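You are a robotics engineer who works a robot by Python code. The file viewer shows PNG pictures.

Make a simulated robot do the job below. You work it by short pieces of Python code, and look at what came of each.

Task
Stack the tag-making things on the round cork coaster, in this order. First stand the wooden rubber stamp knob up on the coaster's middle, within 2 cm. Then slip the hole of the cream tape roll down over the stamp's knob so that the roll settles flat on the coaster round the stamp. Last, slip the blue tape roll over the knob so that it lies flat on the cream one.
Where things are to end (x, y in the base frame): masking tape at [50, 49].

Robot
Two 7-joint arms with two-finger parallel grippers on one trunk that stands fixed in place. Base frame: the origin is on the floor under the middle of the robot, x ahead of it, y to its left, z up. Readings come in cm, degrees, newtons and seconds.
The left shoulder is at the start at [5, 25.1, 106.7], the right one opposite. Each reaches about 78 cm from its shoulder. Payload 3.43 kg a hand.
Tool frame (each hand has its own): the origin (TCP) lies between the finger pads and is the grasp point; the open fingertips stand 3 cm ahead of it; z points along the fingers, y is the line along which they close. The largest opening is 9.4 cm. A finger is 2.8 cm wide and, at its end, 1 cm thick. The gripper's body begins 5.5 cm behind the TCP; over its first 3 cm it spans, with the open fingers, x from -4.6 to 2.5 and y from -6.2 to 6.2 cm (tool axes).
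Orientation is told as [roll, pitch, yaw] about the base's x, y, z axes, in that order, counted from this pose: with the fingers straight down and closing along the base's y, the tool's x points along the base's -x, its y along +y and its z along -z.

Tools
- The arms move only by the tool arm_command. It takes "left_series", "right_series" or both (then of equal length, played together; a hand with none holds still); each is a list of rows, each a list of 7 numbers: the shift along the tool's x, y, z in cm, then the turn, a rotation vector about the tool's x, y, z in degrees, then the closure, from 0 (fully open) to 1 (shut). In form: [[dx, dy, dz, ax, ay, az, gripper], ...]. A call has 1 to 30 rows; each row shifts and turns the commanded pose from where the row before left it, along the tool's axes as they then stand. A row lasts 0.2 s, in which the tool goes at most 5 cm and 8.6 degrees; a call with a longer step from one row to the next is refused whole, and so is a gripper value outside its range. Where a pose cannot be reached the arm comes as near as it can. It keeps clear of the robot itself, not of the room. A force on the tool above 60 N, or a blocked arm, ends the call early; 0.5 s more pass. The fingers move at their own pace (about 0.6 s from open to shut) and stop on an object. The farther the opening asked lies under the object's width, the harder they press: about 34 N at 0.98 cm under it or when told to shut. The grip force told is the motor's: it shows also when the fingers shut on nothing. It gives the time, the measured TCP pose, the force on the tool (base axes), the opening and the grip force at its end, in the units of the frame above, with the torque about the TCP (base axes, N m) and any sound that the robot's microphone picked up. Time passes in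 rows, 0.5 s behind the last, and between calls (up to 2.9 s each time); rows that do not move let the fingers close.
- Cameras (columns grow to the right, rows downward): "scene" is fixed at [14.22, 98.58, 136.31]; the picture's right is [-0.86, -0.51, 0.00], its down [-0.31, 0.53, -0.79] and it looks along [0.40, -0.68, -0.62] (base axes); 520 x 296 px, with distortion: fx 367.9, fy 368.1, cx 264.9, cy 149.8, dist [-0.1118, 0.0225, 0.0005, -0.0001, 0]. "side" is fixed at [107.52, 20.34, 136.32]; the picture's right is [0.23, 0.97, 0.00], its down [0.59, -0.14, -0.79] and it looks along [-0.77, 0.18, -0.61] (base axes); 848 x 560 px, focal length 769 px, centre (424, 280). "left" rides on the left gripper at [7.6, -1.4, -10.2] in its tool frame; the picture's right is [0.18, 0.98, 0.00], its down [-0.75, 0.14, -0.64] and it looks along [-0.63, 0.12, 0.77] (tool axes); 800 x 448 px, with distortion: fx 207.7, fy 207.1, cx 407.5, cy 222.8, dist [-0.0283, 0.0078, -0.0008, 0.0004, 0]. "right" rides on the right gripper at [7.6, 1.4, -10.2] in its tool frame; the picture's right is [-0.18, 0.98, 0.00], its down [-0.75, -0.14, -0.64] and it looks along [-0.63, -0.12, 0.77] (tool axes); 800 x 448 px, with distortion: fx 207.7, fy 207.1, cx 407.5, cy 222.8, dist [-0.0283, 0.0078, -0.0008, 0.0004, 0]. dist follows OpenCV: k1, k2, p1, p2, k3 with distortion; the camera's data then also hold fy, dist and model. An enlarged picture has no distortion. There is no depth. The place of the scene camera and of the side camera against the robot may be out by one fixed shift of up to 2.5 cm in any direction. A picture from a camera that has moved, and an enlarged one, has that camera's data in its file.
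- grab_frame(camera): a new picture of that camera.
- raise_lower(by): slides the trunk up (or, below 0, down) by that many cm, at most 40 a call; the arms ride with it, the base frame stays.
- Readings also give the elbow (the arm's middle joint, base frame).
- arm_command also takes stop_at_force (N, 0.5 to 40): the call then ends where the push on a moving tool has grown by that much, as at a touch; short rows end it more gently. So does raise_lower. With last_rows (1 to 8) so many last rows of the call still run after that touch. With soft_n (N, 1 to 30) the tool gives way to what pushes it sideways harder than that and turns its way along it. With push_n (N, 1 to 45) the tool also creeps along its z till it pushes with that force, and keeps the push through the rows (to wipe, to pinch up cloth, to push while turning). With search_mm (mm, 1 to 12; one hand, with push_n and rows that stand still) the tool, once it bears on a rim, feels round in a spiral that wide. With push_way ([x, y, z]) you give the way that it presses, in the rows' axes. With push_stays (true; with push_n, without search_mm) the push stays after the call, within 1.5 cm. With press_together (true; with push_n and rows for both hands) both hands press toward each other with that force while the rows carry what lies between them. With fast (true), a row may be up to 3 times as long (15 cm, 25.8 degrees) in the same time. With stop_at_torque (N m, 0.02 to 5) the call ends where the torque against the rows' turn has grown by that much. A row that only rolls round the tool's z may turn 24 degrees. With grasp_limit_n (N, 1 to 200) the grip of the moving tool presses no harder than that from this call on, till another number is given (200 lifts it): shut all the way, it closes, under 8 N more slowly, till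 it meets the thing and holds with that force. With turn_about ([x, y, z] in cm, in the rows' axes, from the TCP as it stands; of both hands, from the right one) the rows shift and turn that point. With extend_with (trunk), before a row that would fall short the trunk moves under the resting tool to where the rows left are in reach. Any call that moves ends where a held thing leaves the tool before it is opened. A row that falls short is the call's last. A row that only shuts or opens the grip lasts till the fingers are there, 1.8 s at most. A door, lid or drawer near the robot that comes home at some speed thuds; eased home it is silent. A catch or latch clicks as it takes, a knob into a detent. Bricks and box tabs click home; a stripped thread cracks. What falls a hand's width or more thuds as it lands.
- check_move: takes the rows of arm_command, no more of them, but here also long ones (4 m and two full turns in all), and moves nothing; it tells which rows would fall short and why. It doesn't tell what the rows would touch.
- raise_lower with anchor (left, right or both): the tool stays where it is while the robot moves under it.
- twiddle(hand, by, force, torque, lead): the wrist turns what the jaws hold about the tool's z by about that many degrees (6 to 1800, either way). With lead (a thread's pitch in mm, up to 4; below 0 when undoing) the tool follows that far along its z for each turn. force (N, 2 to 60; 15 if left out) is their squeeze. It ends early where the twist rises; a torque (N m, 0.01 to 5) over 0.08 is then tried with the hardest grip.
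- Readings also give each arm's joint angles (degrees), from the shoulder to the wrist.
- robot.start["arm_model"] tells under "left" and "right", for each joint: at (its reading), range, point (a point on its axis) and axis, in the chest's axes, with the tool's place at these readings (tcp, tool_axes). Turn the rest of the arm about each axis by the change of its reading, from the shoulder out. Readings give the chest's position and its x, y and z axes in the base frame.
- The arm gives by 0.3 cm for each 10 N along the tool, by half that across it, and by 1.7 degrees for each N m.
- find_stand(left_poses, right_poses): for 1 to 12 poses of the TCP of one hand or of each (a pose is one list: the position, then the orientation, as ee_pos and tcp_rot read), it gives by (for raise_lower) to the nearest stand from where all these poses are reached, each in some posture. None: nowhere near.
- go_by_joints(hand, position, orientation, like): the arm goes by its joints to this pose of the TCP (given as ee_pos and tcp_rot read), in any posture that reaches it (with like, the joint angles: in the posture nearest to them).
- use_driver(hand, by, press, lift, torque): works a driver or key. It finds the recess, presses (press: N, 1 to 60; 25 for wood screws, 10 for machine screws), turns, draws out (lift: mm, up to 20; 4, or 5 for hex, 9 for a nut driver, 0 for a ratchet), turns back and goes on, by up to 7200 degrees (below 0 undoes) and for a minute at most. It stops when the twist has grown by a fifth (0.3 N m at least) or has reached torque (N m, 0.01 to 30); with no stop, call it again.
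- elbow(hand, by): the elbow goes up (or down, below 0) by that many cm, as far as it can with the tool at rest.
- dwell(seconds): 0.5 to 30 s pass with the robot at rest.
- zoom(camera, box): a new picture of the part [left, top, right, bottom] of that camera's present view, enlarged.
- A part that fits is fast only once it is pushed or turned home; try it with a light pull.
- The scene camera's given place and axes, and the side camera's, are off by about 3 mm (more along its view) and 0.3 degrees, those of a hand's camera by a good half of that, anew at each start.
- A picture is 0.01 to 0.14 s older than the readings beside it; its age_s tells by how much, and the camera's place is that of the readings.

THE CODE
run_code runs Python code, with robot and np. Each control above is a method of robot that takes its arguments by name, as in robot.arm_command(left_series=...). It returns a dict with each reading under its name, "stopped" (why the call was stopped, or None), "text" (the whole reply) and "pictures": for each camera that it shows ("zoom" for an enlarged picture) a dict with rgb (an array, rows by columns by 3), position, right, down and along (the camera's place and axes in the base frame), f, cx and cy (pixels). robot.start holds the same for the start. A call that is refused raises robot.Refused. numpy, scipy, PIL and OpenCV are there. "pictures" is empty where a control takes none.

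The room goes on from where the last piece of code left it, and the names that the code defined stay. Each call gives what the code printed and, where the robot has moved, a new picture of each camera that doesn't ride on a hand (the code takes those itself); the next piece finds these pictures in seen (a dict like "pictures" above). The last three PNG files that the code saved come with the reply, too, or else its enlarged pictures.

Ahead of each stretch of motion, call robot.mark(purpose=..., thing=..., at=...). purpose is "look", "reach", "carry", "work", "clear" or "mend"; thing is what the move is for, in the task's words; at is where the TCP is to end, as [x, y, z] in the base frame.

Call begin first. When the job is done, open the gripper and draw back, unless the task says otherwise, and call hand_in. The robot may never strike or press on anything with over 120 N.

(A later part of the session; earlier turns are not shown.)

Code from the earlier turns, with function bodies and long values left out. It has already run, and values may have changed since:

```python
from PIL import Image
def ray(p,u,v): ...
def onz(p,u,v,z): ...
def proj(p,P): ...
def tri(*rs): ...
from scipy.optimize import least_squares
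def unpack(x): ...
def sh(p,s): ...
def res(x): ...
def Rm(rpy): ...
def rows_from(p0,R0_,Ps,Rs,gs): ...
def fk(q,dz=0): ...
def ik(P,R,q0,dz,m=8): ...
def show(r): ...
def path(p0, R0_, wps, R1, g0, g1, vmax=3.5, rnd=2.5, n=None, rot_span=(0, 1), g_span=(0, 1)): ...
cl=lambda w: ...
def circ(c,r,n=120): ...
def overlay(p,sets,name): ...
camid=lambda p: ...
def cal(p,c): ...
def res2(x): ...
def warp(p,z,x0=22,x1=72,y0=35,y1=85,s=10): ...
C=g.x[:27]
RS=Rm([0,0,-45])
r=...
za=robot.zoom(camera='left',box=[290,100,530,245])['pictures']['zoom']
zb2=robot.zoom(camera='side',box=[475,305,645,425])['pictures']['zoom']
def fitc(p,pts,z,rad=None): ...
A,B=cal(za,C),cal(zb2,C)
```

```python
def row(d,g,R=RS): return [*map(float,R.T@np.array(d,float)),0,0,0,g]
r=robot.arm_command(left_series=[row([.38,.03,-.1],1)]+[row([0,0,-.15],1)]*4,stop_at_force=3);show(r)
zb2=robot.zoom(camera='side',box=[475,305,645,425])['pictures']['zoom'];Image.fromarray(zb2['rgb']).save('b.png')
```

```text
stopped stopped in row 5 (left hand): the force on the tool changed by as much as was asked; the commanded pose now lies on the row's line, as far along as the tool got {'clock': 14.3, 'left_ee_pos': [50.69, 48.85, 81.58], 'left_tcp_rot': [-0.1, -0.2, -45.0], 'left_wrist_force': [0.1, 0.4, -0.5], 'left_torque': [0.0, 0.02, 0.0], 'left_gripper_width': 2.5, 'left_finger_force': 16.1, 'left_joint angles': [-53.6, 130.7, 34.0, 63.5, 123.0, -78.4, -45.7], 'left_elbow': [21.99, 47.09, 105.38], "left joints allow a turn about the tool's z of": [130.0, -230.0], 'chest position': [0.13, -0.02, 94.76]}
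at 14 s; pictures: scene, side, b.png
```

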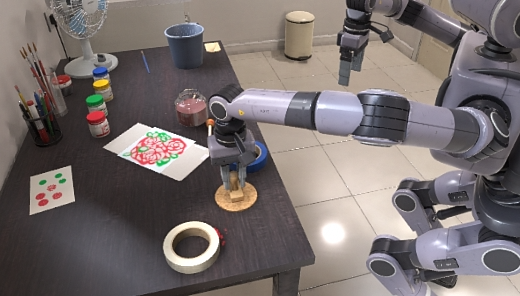

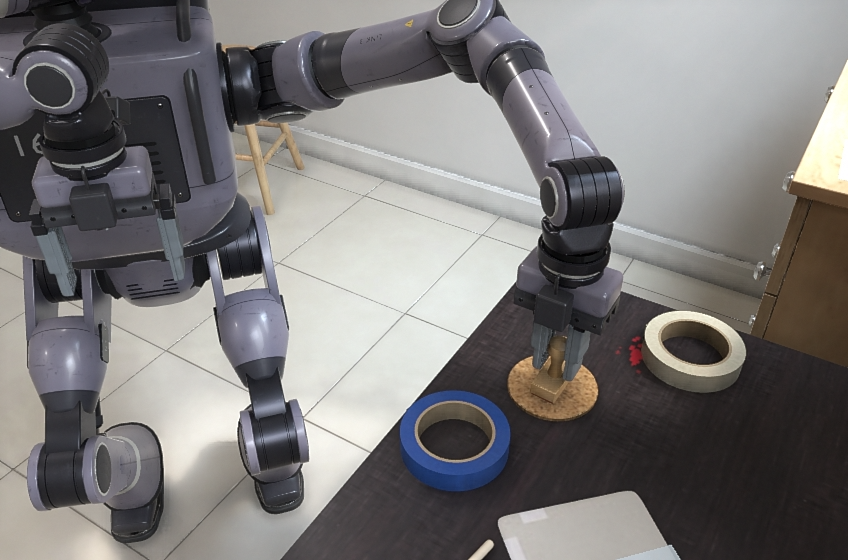

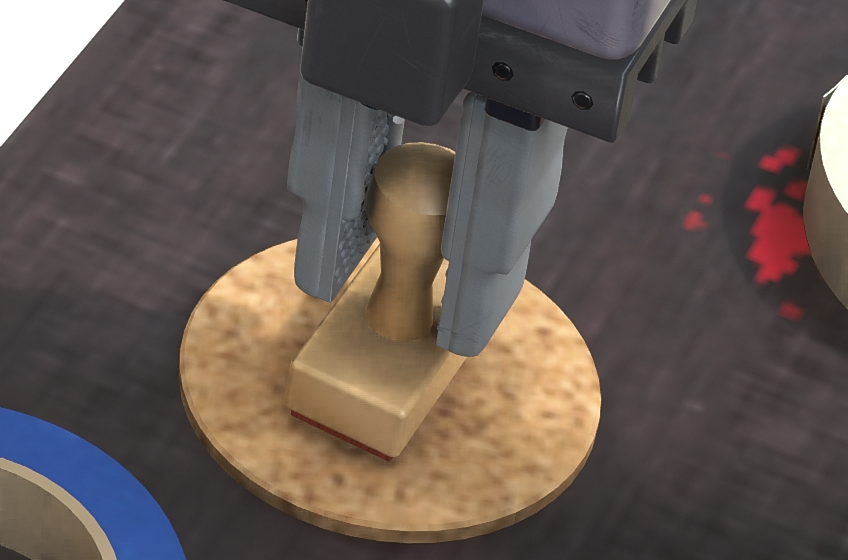

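```python
robot.mark(purpose='clear',thing='wooden rubber stamp',at=[50.7,48.85,87.5])
G=cl(4.4)
r=robot.arm_command(left_series=[[0,0,0,0,0,0,G]]);show(r)
u45=np.array([1,1])/2**.5
CR=np.array([49.55,66.25]);gp=CR-4.6*u45
if r['left_gripper_width']>3.8:
    p=np.array(r['left_ee_pos'])
    rows=path(p,Rm(r['left_tcp_rot']),[[p[0],p[1],88],[*gp,87],[*gp,82]],RS,G,G,vmax=3,rnd=2.2)
    t=robot.check_move(left_series=rows)['text'];print(t)
    if 'every row' in t:
        robot.mark(purpose='reach',thing='cream tape roll',at=[*gp.tolist(),78.6])
        r=robot.arm_command(left_series=rows);show(r)
za=robot.zoom(camera='left',box=[300,100,580,250])['pictures']['zoom'];Image.fromarray(za['rgb']).save('a.png')
zb2=robot.zoom(camera='side',box=[495,260,765,430])['pictures']['zoom'];Image.fromarray(zb2['rgb']).save('b.png')
```

```text
stopped None {'clock': 14.8, 'left_ee_pos': [50.69, 48.85, 81.58], 'left_tcp_rot': [-0.1, -0.2, -45.0], 'left_wrist_force': [0.1, 0.2, -0.3], 'left_mean force': [0.01, 0.04, 0.29], 'left_torque': [-0.02, 0.0, 0.0], 'left_gripper_width': 4.37, 'left_finger_force': 0.0, 'left_joint angles': [-53.6, 130.7, 34.0, 63.6, 123.0, -78.4, -45.7], 'left_elbow': [22.48, 46.92, 105.46], "left joints allow a turn about the tool's z of": [130.0, -230.0], 'chest position': [0.13, -0.02, 94.76]}
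every row is in reach
stopped None {'clock': 17.9, 'left_ee_pos': [46.35, 63.1, 82.12], 'left_tcp_rot': [0.0, 0.1, -45.1], 'left_wrist_force': [0.1, -0.2, -0.5], 'left_torque': [0.0, 0.0, 0.01], 'left_gripper_width': 4.37, 'left_finger_force': 0.1, 'left_joint angles': [-59.7, 124.4, 35.1, 39.4, 122.7, -85.7, -70.6], 'left_elbow': [21.16, 49.09, 102.18], "left joints allow a turn about the tool's z of": [100.0, -250.0], 'chest position': [0.13, -0.02, 94.76]}
at 18 s; pictures: scene, side, a.png, b.png
```

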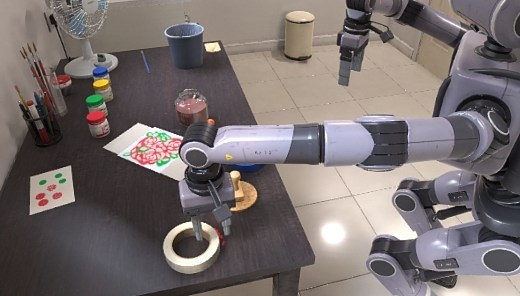

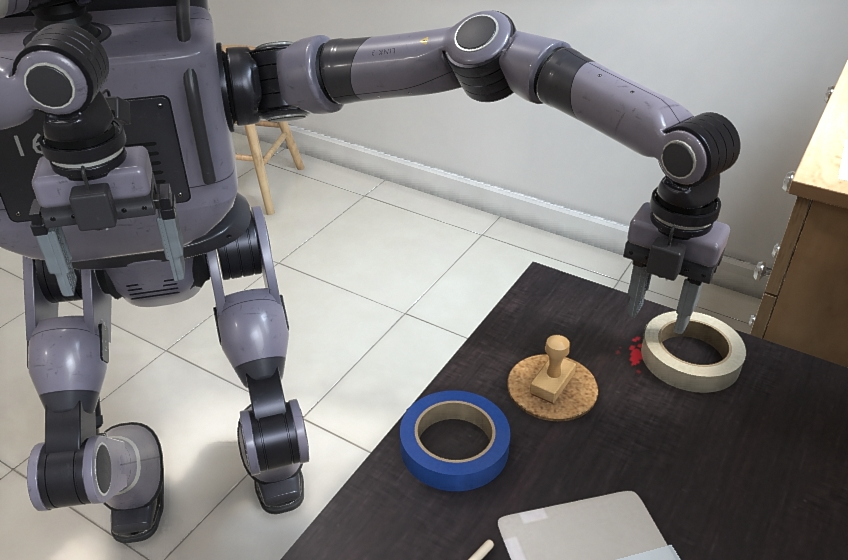

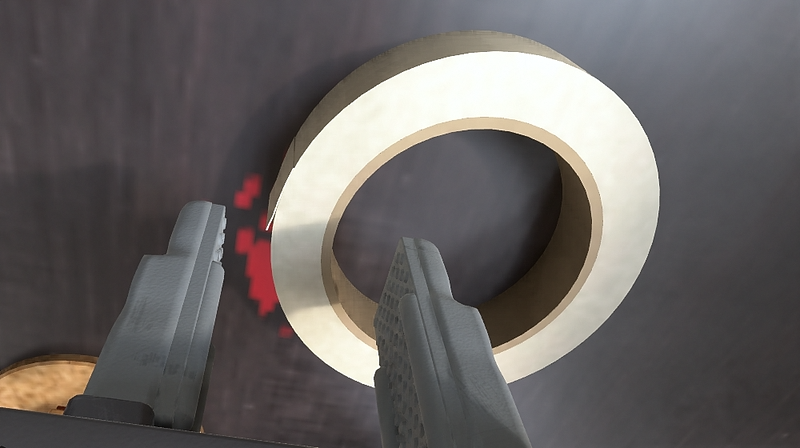

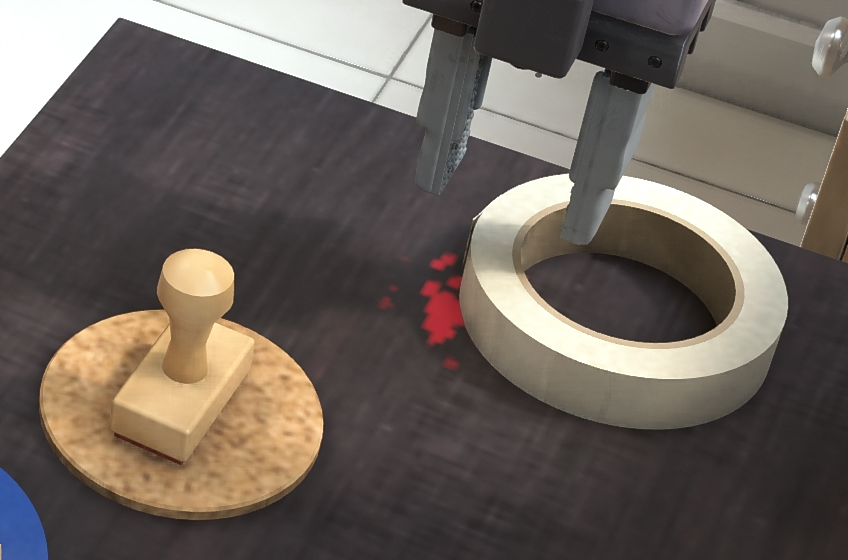

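```python
for A in (cal(za,C),za):
    print('cream hand',fitc(A,[(271,245),(480,51),(660,190),(560,358),(340,370),(340,115),(600,80)],77.55),fitc(A,[(332,250),(485,129),(592,215),(530,326),(375,340),(390,160)],77.55))
B=cal(zb2,C)
print('cream side',fitc(B,[(470,250),(787,305),(665,378),(560,176),(520,330)],77.55))
a,b,c=[onz(B,*uv,77.3) for uv in [(113,400),(187,432),(255,338)]]
print(a,b,c,(a+c)/2,np.degrees(np.arctan2(*(c-b)[[1,0]])),onz(B,197,272,82.0))
print(robot.check_move(left_series=[row([0,0,-1.75],G)]*2)['text'])
```

```text
cream hand (array([49.45, 66.42,  5.55]), np.float64(0.026)) (array([49.42, 66.38,  3.75]), np.float64(0.033))
cream hand (array([49.6 , 66.29,  5.47]), np.float64(0.026)) (array([49.57, 66.25,  3.7 ]), np.float64(0.03))
cream side (array([49.51, 66.13,  5.54]), np.float64(0.03))
[51.19 45.81 77.3 ] [53.2  47.73 77.3 ] [49.43 51.75 77.3 ] [50.31 48.78 77.3 ] 133.14582989746032 [50.48 48.61 82.  ]
every row is in reach
at 18 s; pictures: scene, side
```

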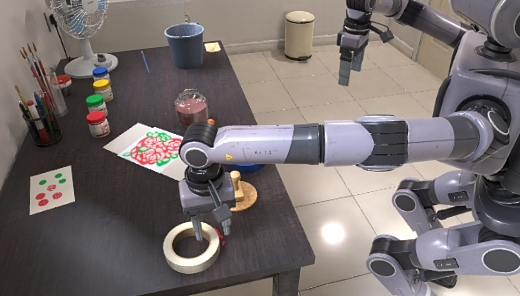

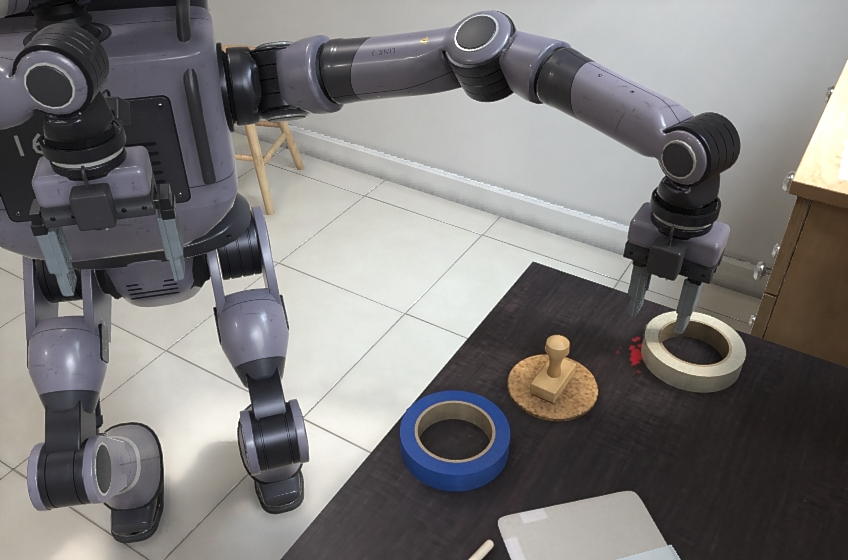

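```python
r=robot.arm_command(left_series=[row([0,0,-d],G) for d in (.9,1.1,.9,.5)],stop_at_force=8);show(r)
if r['stopped'] is None and abs(r['left_ee_pos'][2]-78.7)<.35:
    r=robot.arm_command(left_series=[[0,0,0,0,0,0,1]]*2,grasp_limit_n=30);show(r)
za=robot.zoom(camera='left',box=[300,90,610,255])['pictures']['zoom'];Image.fromarray(za['rgb']).save('a.png')
zb2=robot.zoom(camera='side',box=[590,280,770,400])['pictures']['zoom'];Image.fromarray(zb2['rgb']).save('b.png')
```

```text
stopped None {'clock': 19.7, 'left_ee_pos': [46.37, 62.95, 78.65], 'left_tcp_rot': [0.0, 0.2, -44.9], 'left_wrist_force': [0.4, -1.1, -0.5], 'left_torque': [0.01, 0.02, 0.0], 'left_gripper_width': 4.37, 'left_finger_force': 0.1, 'left_joint angles': [-63.2, 123.1, 35.5, 41.6, 123.2, -81.3, -69.8], 'left_elbow': [21.29, 49.53, 101.11], "left joints allow a turn about the tool's z of": [100.0, -250.0], 'chest position': [0.13, -0.02, 94.76]}
stopped None {'clock': 21.1, 'left_ee_pos': [46.35, 62.96, 78.65], 'left_tcp_rot': [0.0, 0.1, -44.9], 'left_wrist_force': [0.0, 0.1, 0.3], 'left_mean force': [-0.21, -0.04, 0.22], 'left_torque': [-0.06, -0.01, 0.01], 'left_gripper_width': 1.92, 'left_finger_force': 29.6, 'left_joint angles': [-63.2, 123.1, 35.4, 41.6, 123.2, -81.3, -69.8], 'left_elbow': [21.29, 49.53, 101.11], "left joints allow a turn about the tool's z of": [100.0, -250.0], 'chest position': [0.13, -0.02, 94.76]}
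at 21 s; pictures: scene, side, a.png, b.png
```

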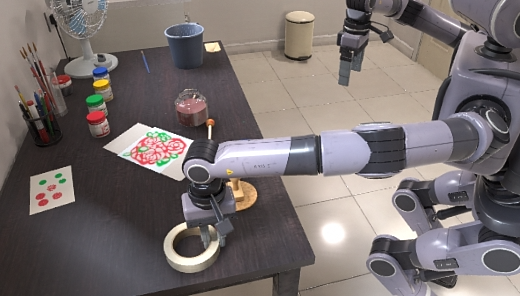

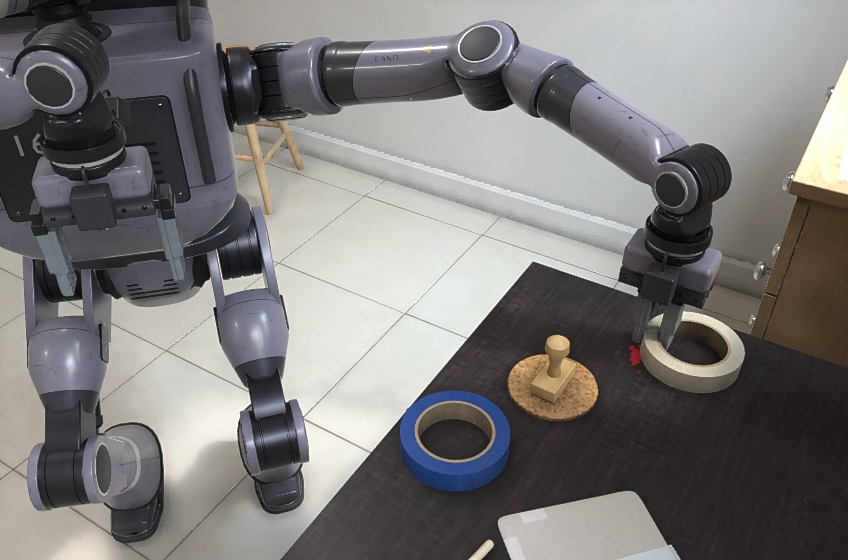

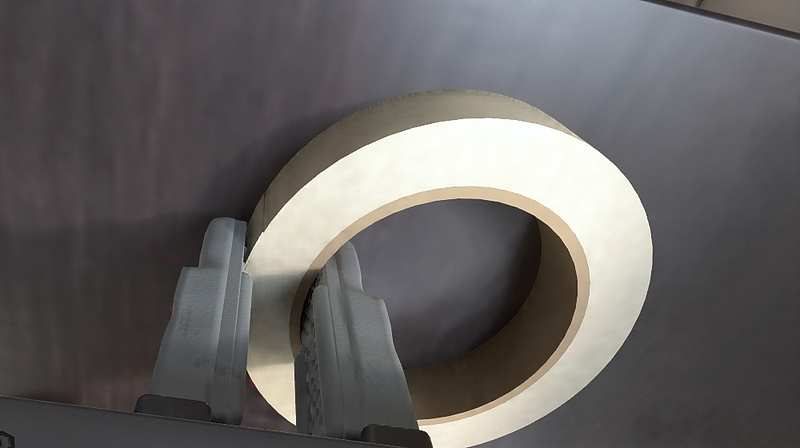

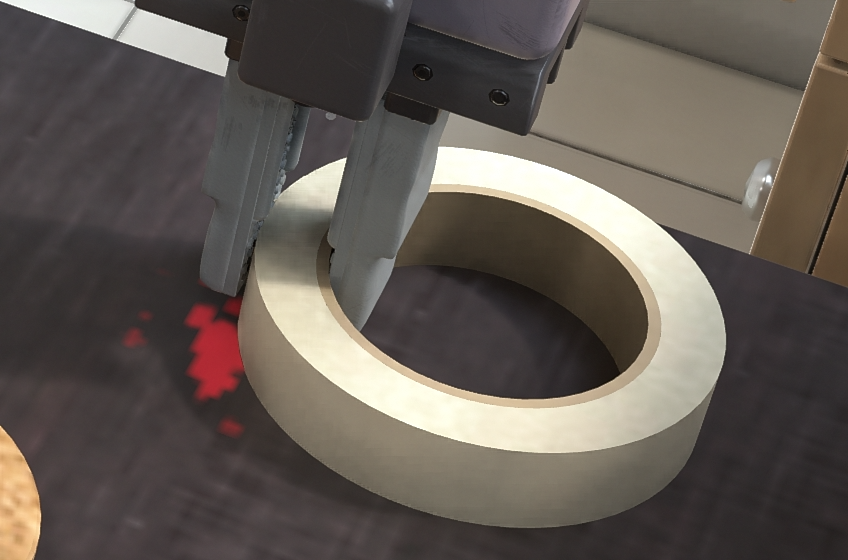

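```python
p=np.array(r['left_ee_pos']);zg=p[2]
o=fitc(cal(za,C),[(262,232),(480,118),(653,250),(560,408),(340,163),(600,152),(270,405)],77.55);print(o,o[0][:2]-p[:2])
o2=fitc(cal(zb2,C),[(254,255),(726,338),(565,452),(450,147),(350,385)],77.55);print(o2,o2[0][:2]-p[:2])
SC=np.array([50.4,48.8]);off=(o[0][:2]+o2[0][:2])/2-p[:2];tp=SC-off
robot.mark(purpose='carry',thing='cream tape roll',at=[*tp.tolist(),79.15])
rows=path(p,Rm(r['left_tcp_rot']),[[p[0],p[1]-1,88],[*tp,88],[*tp,86]],RS,1,1,vmax=3,rnd=4)
t=robot.check_move(left_series=rows)['text'];print(t,tp)
if 'every row' in t:
    r=robot.arm_command(left_series=rows);show(r)
za=robot.zoom(camera='left',box=[300,90,610,255])['pictures']['zoom'];Image.fromarray(za['rgb']).save('a.png')
zb2=robot.zoom(camera='side',box=[455,280,675,425])['pictures']['zoom'];Image.fromarray(zb2['rgb']).save('b.png')
zc2=robot.zoom(camera='scene',box=[175,145,295,215])['pictures']['zoom'];Image.fromarray(zc2['rgb']).save('c.png')
```

```text
(array([49.65, 66.1 ,  5.57]), np.float64(0.029)) [3.3  3.14]
(array([49.49, 66.09,  5.53]), np.float64(0.073)) [3.14 3.13]
every row is in reach [47.18 45.66]
stopped None {'clock': 24.2, 'left_ee_pos': [47.23, 45.67, 86.01], 'left_tcp_rot': [-0.1, 0.2, -44.9], 'left_wrist_force': [-0.1, -0.5, -1.0], 'left_torque': [-0.03, 0.03, -0.01], 'left_gripper_width': 1.92, 'left_finger_force': 29.9, 'left_joint angles': [-41.2, 127.0, 32.7, 77.7, 119.7, -82.8, -36.3], 'left_elbow': [18.15, 48.34, 107.63], "left joints allow a turn about the tool's z of": [140.0, -220.0], 'chest position': [0.14, -0.02, 94.77]}
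at 24 s; pictures: scene, side, a.png, b.png, c.png
```

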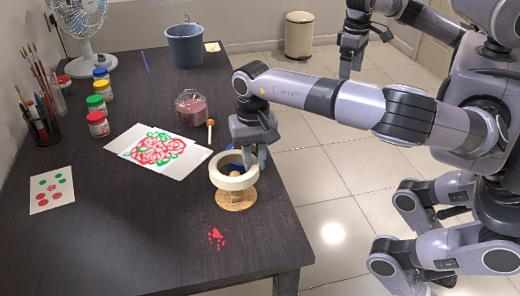

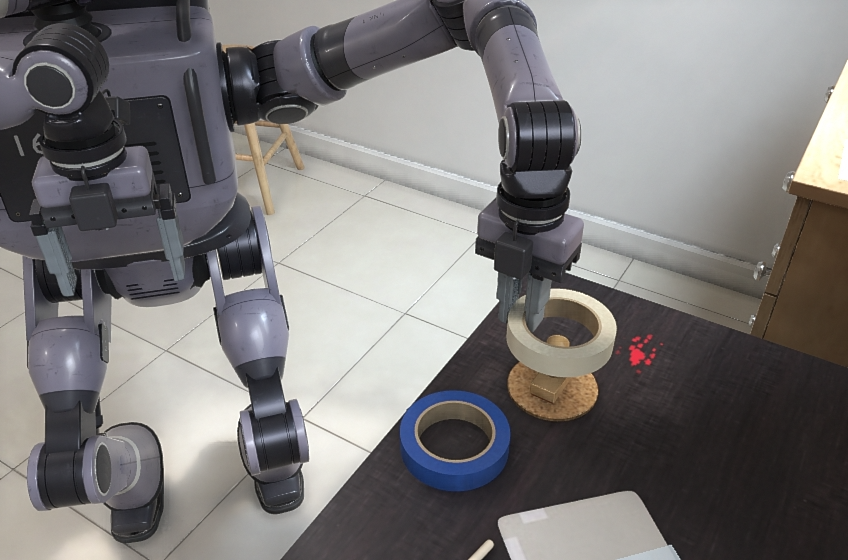

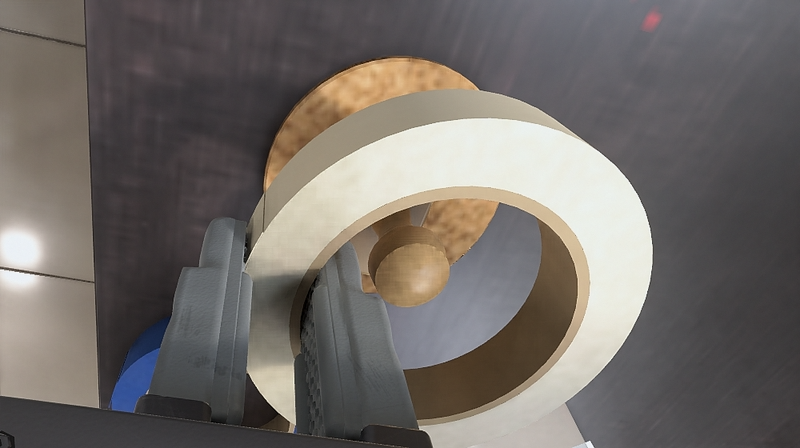

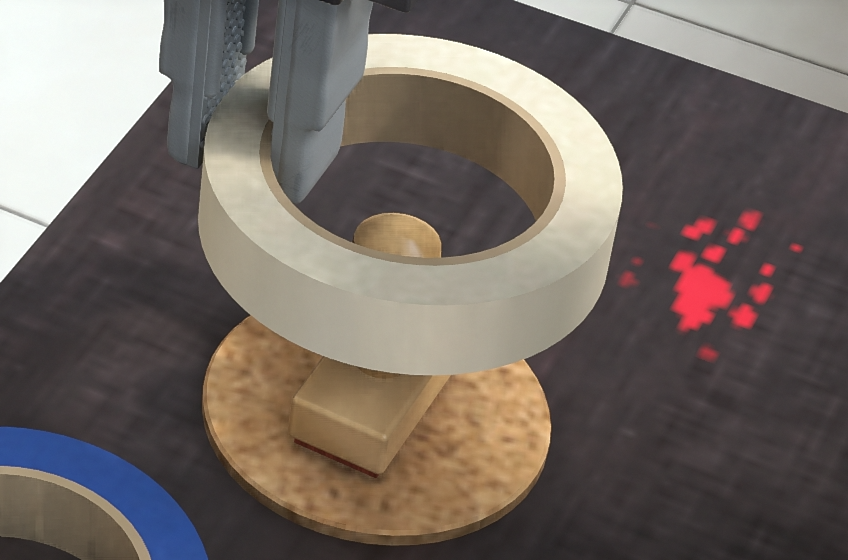

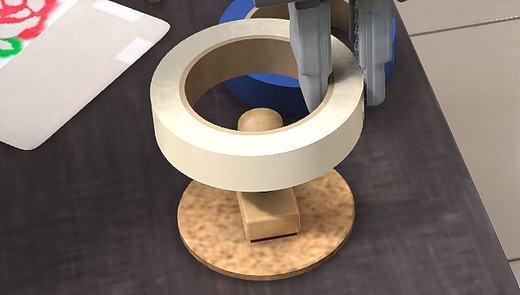

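```python
zt=77.55+r['left_ee_pos'][2]-zg
A,B,Cc=cal(za,C),cal(zb2,C),cal(zc2,C)
print('roll',fitc(A,[(262,232),(480,118),(653,250),(560,408),(340,163),(600,152),(270,405)],zt),fitc(B,[(205,150),(390,34),(622,185),(440,304),(290,261)],zt),fitc(Cc,[(150,92),(255,18),(250,156),(363,85)],zt))
print('knob',onz(A,411,275,81.9),onz(B,398,240,81.9),onz(Cc,260,122,81.9))
print('coaster',fitc(A,[(266,185),(400,58),(475,85),(498,205),(455,261),(310,95)],75.55),fitc(B,[(206,390),(551,422),(400,537),(245,320)],75.55),fitc(Cc,[(177,217),(265,275),(355,207),(335,170)],75.55))
print('stamp end', (onz(Cc,247,223,77.3)+onz(Cc,300,214,77.3))/2,(onz(B,293,401,77.3)+onz(B,386,438,77.3))/2)
```

```text
roll (array([50.39, 48.77,  5.55]), np.float64(0.028)) (array([50.53, 48.73,  5.52]), np.float64(0.041)) (array([50.3 , 48.97,  5.54]), np.float64(0.011))
knob [50.44 48.67 81.9 ] [50.34 48.73 81.9 ] [50.49 48.69 81.9 ]
coaster (array([50.33, 48.84,  4.91]), np.float64(0.006)) (array([50.46, 48.79,  4.95]), np.float64(0.03)) (array([50.37, 48.83,  4.94]), np.float64(0.017))
stamp end [48.58 50.62 77.3 ] [52.26 46.78 77.3 ]
at 24 s; pictures: none, as the robot has not moved
```

```python
r=robot.arm_command(left_series=[row([0,-.08,-1.2],1)]+[row([0,0,-d],1) for d in (1.5,1.5,1.0,.7,.4,.25,.2,.15,.15,.15)],stop_at_force=4);show(r)
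za=robot.zoom(camera='left',box=[300,90,610,255])['pictures']['zoom'];Image.fromarray(za['rgb']).save('a.png')
zb2=robot.zoom(camera='side',box=[455,290,675,435])['pictures']['zoom'];Image.fromarray(zb2['rgb']).save('b.png')
```

```text
stopped stopped in row 11 (left hand): the force on the tool changed by as much as was asked; the commanded pose now lies on the row's line, as far along as the tool got {'clock': 28.2, 'left_ee_pos': [47.22, 45.62, 79.22], 'left_tcp_rot': [0.0, 0.2, -44.9], 'left_wrist_force': [-0.5, -0.1, 0.0], 'left_torque': [0.01, -0.03, 0.03], 'left_gripper_width': 1.92, 'left_finger_force': 30.0, 'left_joint angles': [-47.6, 125.2, 31.2, 81.2, 117.0, -73.7, -34.6], 'left_elbow': [19.43, 48.7, 105.38], "left joints allow a turn about the tool's z of": [140.0, -220.0], 'chest position': [0.13, -0.02, 94.77]}
at 28 s; pictures: scene, side, a.png, b.png
```

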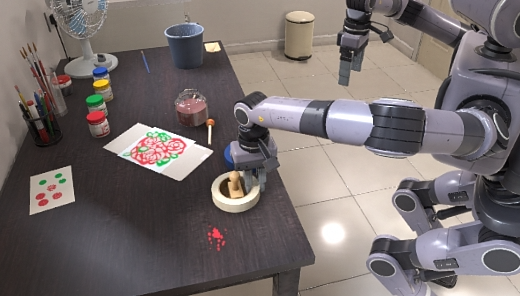

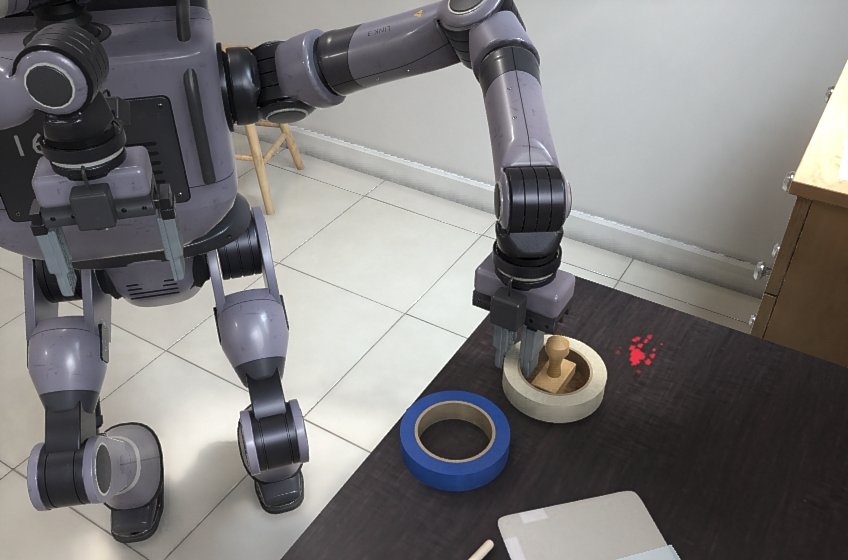

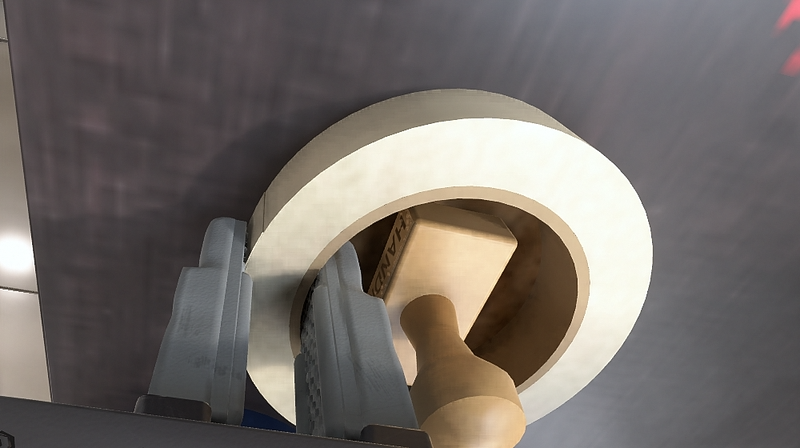

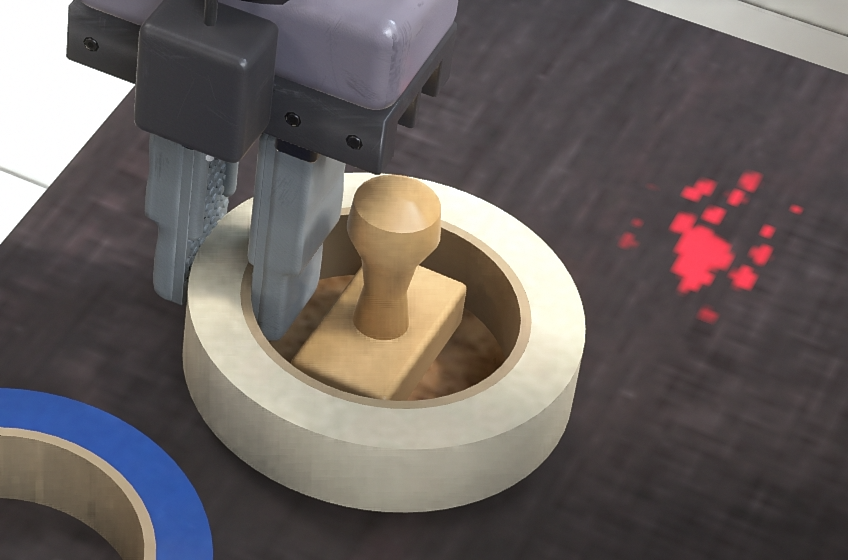

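```python
BL=np.array([55.95,36.05]);p=np.array(r['left_ee_pos'])
for yaw in (-45,-60,-75,-90):
    Rb=Rm([0,0,yaw]);gp=BL-4.55*Rb[:2,1]
    rows=path(p,Rm(r['left_tcp_rot']),[[p[0],p[1],85],[*gp,84],[*gp,78.7]],Rb,G,G,vmax=3,rnd=2,rot_span=(.2,.8))
    q,e=ik(np.r_[gp,78.7],Rb,np.array(r['left_joint angles']),-11.9,m=3)
    print(yaw,gp,len(rows),robot.check_move(left_series=rows)['text'],q.round(0),round(e,2))
```

```text
-45 [52.73 32.83] 12 every row is in reach [-58. 144.  39.  76. 124. -70. -23.] 0.0
-60 [52.01 33.77] 12 every row is in reach [-58. 141.  40.  78. 122. -71. -37.] 0.0
-75 [51.56 34.87] 11 every row is in reach [-58. 139.  41.  79. 120. -71. -53.] 0.0
-90 [51.4  36.05] 16 every row is in reach [-58. 137.  42.  78. 119. -72. -69.] 0.0
at 28 s; pictures: scene, side
```

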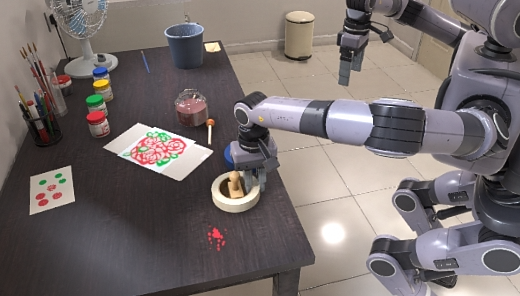

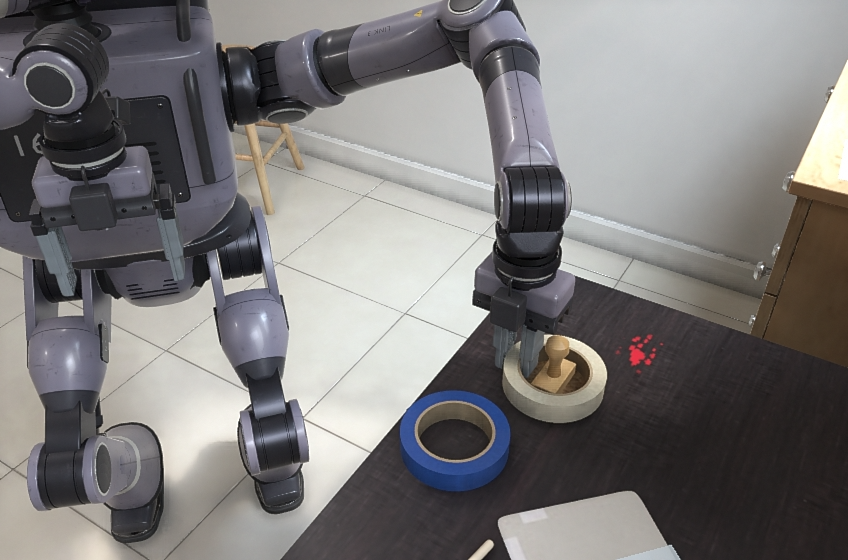

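```python
robot.mark(purpose='clear',thing='cream tape roll',at=[47.2,45.6,85.5])
G1=cl(2.65)
r=robot.arm_command(left_series=[[0,0,0,0,0,0,G1]]);show(r)
RB=Rm([0,0,-60]);gp=BL-4.5*RB[:2,1]
if r['left_gripper_width']>2.35 and r['left_finger_force']<2:
    p=np.array(r['left_ee_pos'])
    rows=path(p,Rm(r['left_tcp_rot']),[[p[0],p[1],86],[*gp,85],[*gp,82]],RB,G1,G,vmax=2.6,rnd=2,rot_span=(.4,.9),g_span=(.45,.8))
    t=robot.check_move(left_series=rows)['text'];print(t)
    if 'every row' in t:
        robot.mark(purpose='reach',thing='blue tape roll',at=[*gp.tolist(),78.7])
        r=robot.arm_command(left_series=rows);show(r)
za=robot.zoom(camera='left',box=[300,100,580,250])['pictures']['zoom'];Image.fromarray(za['rgb']).save('a.png')
zb2=robot.zoom(camera='side',box=[360,320,640,505])['pictures']['zoom'];Image.fromarray(zb2['rgb']).save('b.png')
```

```text
stopped None {'clock': 28.9, 'left_ee_pos': [47.22, 45.62, 79.22], 'left_tcp_rot': [0.0, 0.1, -44.9], 'left_wrist_force': [-0.5, 1.1, -0.4], 'left_mean force': [-0.09, -0.05, 0.17], 'left_torque': [0.0, -0.01, -0.03], 'left_gripper_width': 2.66, 'left_finger_force': 0.0, 'left_joint angles': [-47.6, 125.2, 31.2, 81.2, 117.0, -73.7, -34.6], 'left_elbow': [19.43, 48.7, 105.38], "left joints allow a turn about the tool's z of": [140.0, -220.0], 'chest position': [0.13, -0.02, 94.77]}
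every row is in reach
stopped None {'clock': 31.8, 'left_ee_pos': [51.96, 33.72, 82.0], 'left_tcp_rot': [-0.1, 0.3, -60.0], 'left_wrist_force': [-0.7, 1.0, -0.3], 'left_torque': [0.0, -0.03, 0.01], 'left_gripper_width': 4.22, 'left_finger_force': 0.1, 'left_joint angles': [-54.0, 141.4, 40.7, 77.3, 123.2, -74.8, -38.1], 'left_elbow': [25.17, 42.51, 107.57], "left joints allow a turn about the tool's z of": [130.0, -210.0], 'chest position': [0.13, -0.02, 94.77]}
at 32 s; pictures: scene, side, a.png, b.png
```

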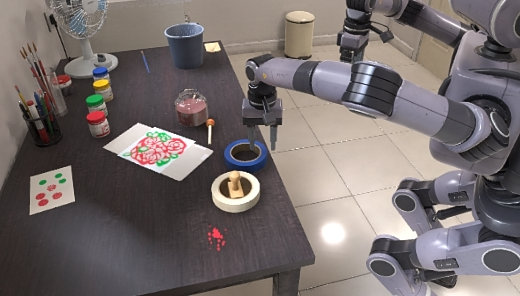

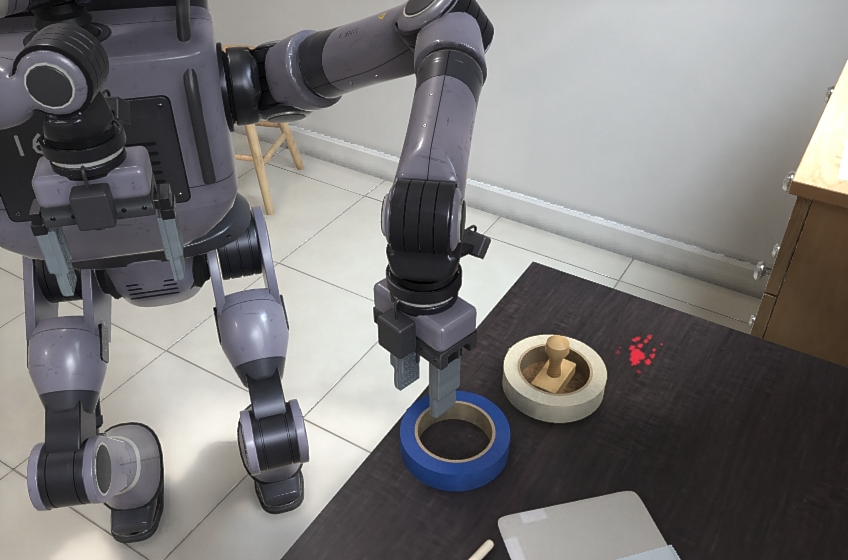

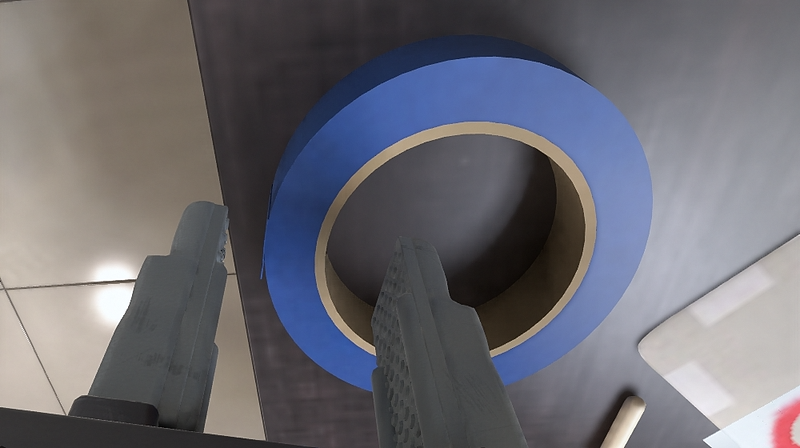

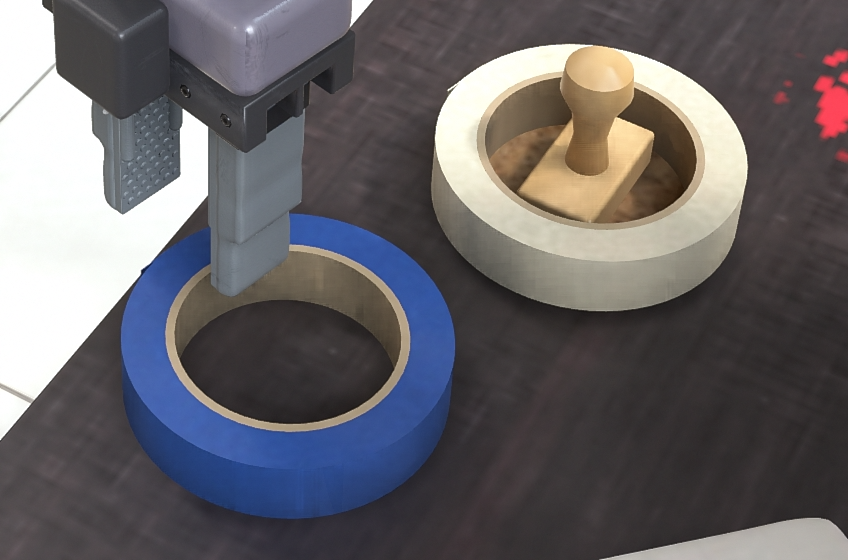

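```python
A,B=cal(za,C),cal(zb2,C)
ob=fitc(A,[(265,250),(480,56),(653,195),(560,360),(330,372),(340,112),(600,90)],77.5);print('blue',ob,fitc(A,[(326,255),(480,134),(586,220),(525,331),(360,338)],77.5))
print('blue side',fitc(B,[(121,340),(455,340),(290,468),(300,214)],77.5))
oc=fitc(B,[(435,140),(570,43),(747,170),(610,261),(510,227)],78.05);print('cream',oc)
p=np.array(r['left_ee_pos']);d=ob[0][:2]-4.52*RB[:2,1]-p[:2];print(d)
if np.linalg.norm(d)<.6:
    r=robot.arm_command(left_series=[row([*d,-.8],G,RB)]+[row([0,0,-e],G,RB) for e in (1.1,.9,.5)],stop_at_force=8);show(r)
    if r['stopped'] is None and abs(r['left_ee_pos'][2]-78.7)<.35:
        r=robot.arm_command(left_series=[[0,0,0,0,0,0,1]]*2,grasp_limit_n=30);show(r)
za=robot.zoom(camera='left',box=[300,90,610,255])['pictures']['zoom'];Image.fromarray(za['rgb']).save('a.png')
```

```text
blue (array([55.96, 36.02,  5.54]), np.float64(0.021)) (array([55.92, 36.  ,  3.75]), np.float64(0.029))
blue side (array([55.88, 36.02,  5.54]), np.float64(0.005))
cream (array([50.26, 48.89,  5.53]), np.float64(0.127))
[0.09 0.04]
stopped None {'clock': 33.5, 'left_ee_pos': [52.22, 33.89, 78.61], 'left_tcp_rot': [-0.1, 0.3, -60.0], 'left_wrist_force': [-0.1, -0.1, 0.4], 'left_torque': [-0.01, -0.02, -0.02], 'left_gripper_width': 4.22, 'left_finger_force': 0.0, 'left_joint angles': [-57.5, 141.3, 40.1, 77.9, 121.9, -70.8, -37.6], 'left_elbow': [26.46, 42.84, 106.34], "left joints allow a turn about the tool's z of": [130.0, -210.0], 'chest position': [0.13, -0.01, 94.77]}
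stopped None {'clock': 34.9, 'left_ee_pos': [52.21, 33.9, 78.61], 'left_tcp_rot': [-0.1, 0.3, -60.0], 'left_wrist_force': [0.1, -0.4, -0.1], 'left_mean force': [0.04, 0.06, 0.37], 'left_torque': [-0.01, 0.03, 0.01], 'left_gripper_width': 1.74, 'left_finger_force': 27.3, 'left_joint angles': [-57.5, 141.3, 40.1, 77.8, 121.9, -70.8, -37.6], 'left_elbow': [26.46, 42.84, 106.34], "left joints allow a turn about the tool's z of": [130.0, -210.0], 'chest position': [0.13, -0.02, 94.77]}
at 35 s; pictures: scene, side, a.png
```

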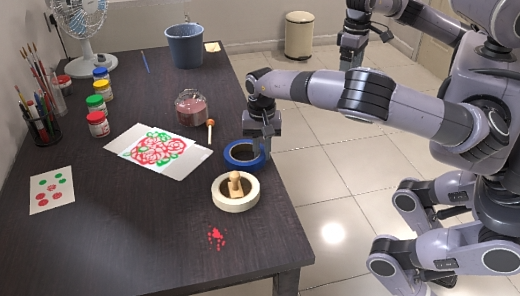

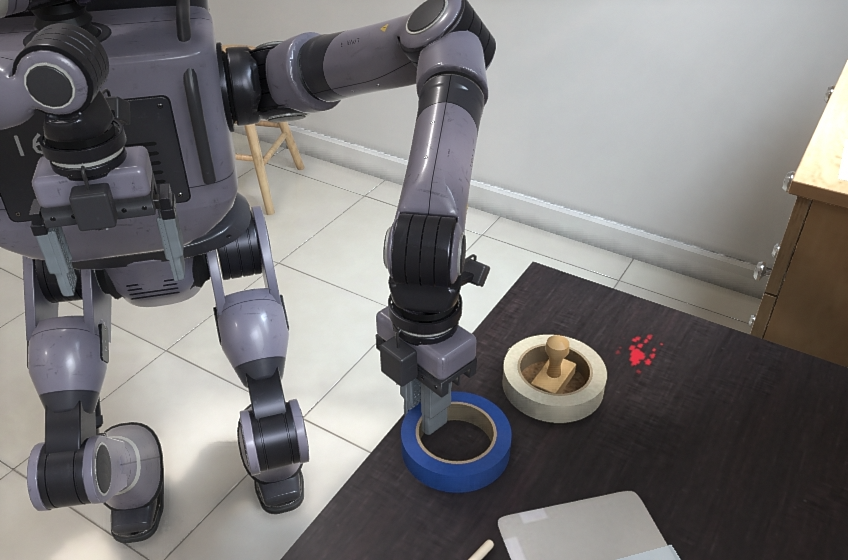

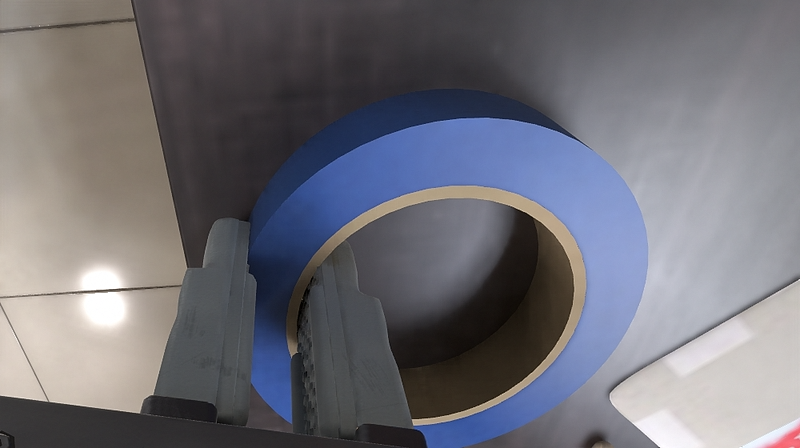

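```python
p=np.array(r['left_ee_pos']);zg=p[2]
o=fitc(cal(za,C),[(260,233),(478,117),(648,255),(555,406),(335,163),(595,151),(270,405)],77.5);off=o[0][:2]-p[:2];print(o,off)
tp=np.array([50.4,48.8])-off
robot.mark(purpose='carry',thing='blue tape roll',at=[*tp.tolist(),81.55])
rows=path(p,Rm(r['left_tcp_rot']),[[p[0],p[1],88],[*tp,88],[*tp,86]],RB,1,1,vmax=3,rnd=3.5)
t=robot.check_move(left_series=rows)['text'];print(t,tp)
if 'every row' in t:
    r=robot.arm_command(left_series=rows);show(r)
za=robot.zoom(camera='left',box=[300,90,610,255])['pictures']['zoom'];Image.fromarray(za['rgb']).save('a.png')
zb2=robot.zoom(camera='side',box=[455,280,675,425])['pictures']['zoom'];Image.fromarray(zb2['rgb']).save('b.png')
zc2=robot.zoom(camera='scene',box=[175,145,295,215])['pictures']['zoom'];Image.fromarray(zc2['rgb']).save('c.png')
```

```text
(array([55.93, 36.2 ,  5.49]), np.float64(0.02)) [3.72 2.3 ]
every row is in reach [46.68 46.5 ]
stopped None {'clock': 37.7, 'left_ee_pos': [46.71, 46.66, 85.93], 'left_tcp_rot': [-0.1, -0.2, -60.2], 'left_wrist_force': [-0.2, -0.5, -0.9], 'left_torque': [-0.03, 0.04, 0.0], 'left_gripper_width': 1.74, 'left_finger_force': 27.3, 'left_joint angles': [-41.9, 123.9, 35.6, 78.1, 116.8, -84.7, -51.5], 'left_elbow': [18.03, 48.94, 106.57], "left joints allow a turn about the tool's z of": [120.0, -240.0], 'chest position': [0.14, -0.01, 94.77]}
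at 38 s; pictures: scene, side, a.png, b.png, c.png
```

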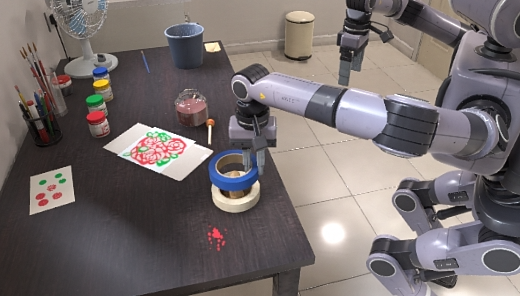

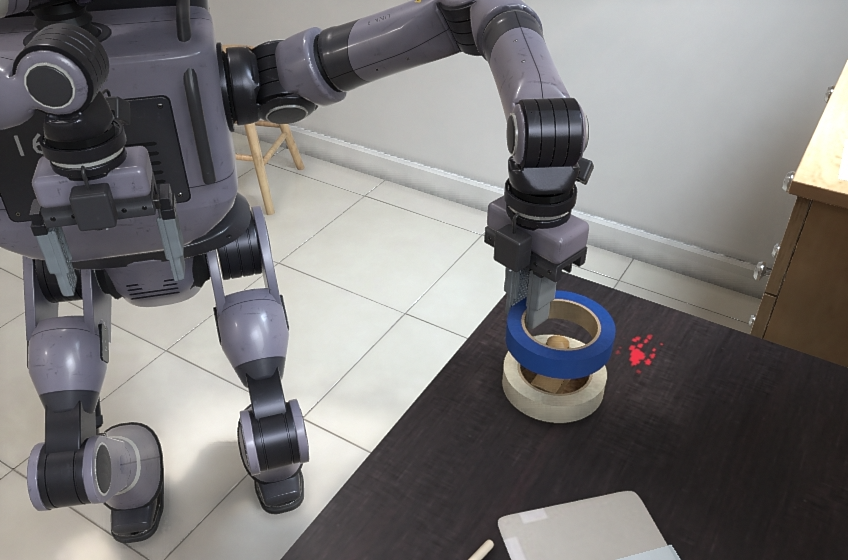

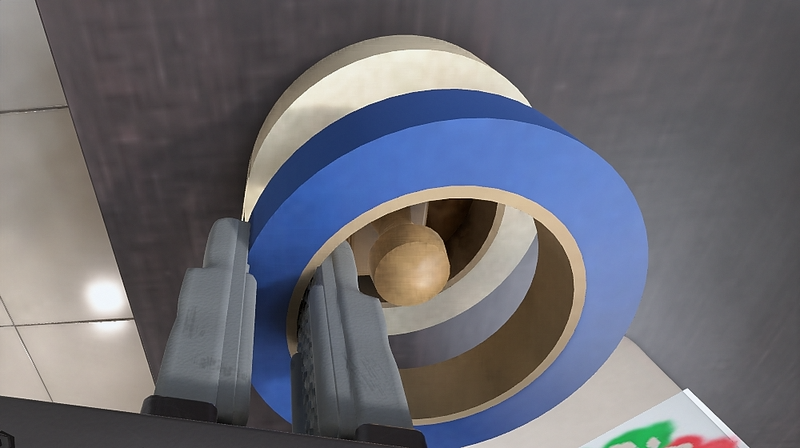

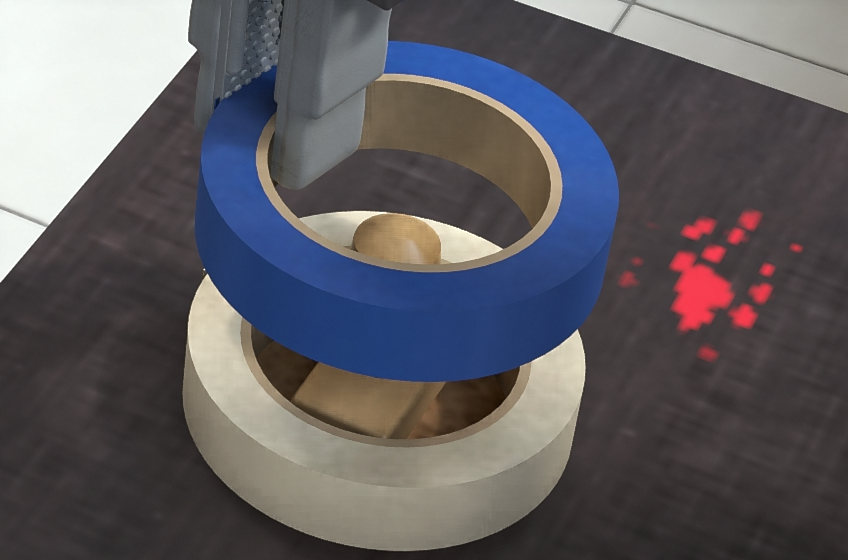

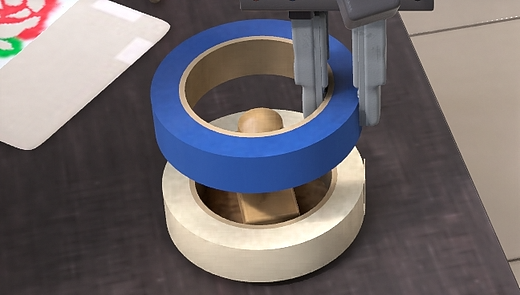

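```python
zt=77.5+r['left_ee_pos'][2]-zg
A,B,Cc=cal(za,C),cal(zb2,C),cal(zc2,C)
bl=[fitc(A,[(260,233),(478,117),(648,255),(555,406),(335,163),(595,151),(270,405)],zt),fitc(B,[(202,160),(400,41),(619,195),(430,310)],zt),fitc(Cc,[(150,93),(255,19),(250,157),(358,100)],zt)]
cr=[fitc(A,[(247,200),(412,49),(528,100),(300,98),(400,333),(480,299),(535,235)],78.0),fitc(B,[(188,335),(360,210),(585,365),(410,487)],78.0),fitc(Cc,[(162,186),(262,249),(364,180),(285,110)],78.0)]
print(bl,cr,sep='\n')
d=np.mean([c[0][:2]-b[0][:2] for b,c in zip(bl,cr)],0);print(d)
if np.linalg.norm(d)<.5:
    r=robot.arm_command(left_series=[row([*d,-1.0],1,RB)]+[row([0,0,-e],1,RB) for e in (1.3,.9,.6,.3,.2,.15,.15,.15,.15)],stop_at_force=4);show(r)
za=robot.zoom(camera='left',box=[300,90,610,255])['pictures']['zoom'];Image.fromarray(za['rgb']).save('a.png')
zb2=robot.zoom(camera='side',box=[455,290,675,435])['pictures']['zoom'];Image.fromarray(zb2['rgb']).save('b.png')
```

```text
[(array([50.41, 48.73,  5.43]), np.float64(0.024)), (array([50.68, 48.57,  5.52]), np.float64(0.003)), (array([50.36, 48.98,  5.51]), np.float64(0.032))]
[(array([50.49, 48.79,  5.54]), np.float64(0.019)), (array([50.29, 48.82,  5.57]), np.float64(0.014)), (array([50.48, 48.72,  5.53]), np.float64(0.008))]
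[-0.06  0.02]
stopped stopped in row 9 (left hand): the force on the tool changed by as much as was asked; the commanded pose now lies on the row's line, as far along as the tool got {'clock': 40.7, 'left_ee_pos': [46.6, 46.46, 81.8], 'left_tcp_rot': [0.1, 0.1, -60.0], 'left_wrist_force': [-0.2, 0.3, -1.2], 'left_torque': [0.02, 0.03, 0.02], 'left_gripper_width': 1.76, 'left_finger_force': 27.3, 'left_joint angles': [-45.3, 122.7, 34.3, 81.0, 114.9, -79.1, -50.1], 'left_elbow': [18.28, 49.53, 105.44], "left joints allow a turn about the tool's z of": [120.0, -240.0], 'chest position': [0.13, -0.02, 94.77]}
at 41 s; pictures: scene, side, a.png, b.png
```

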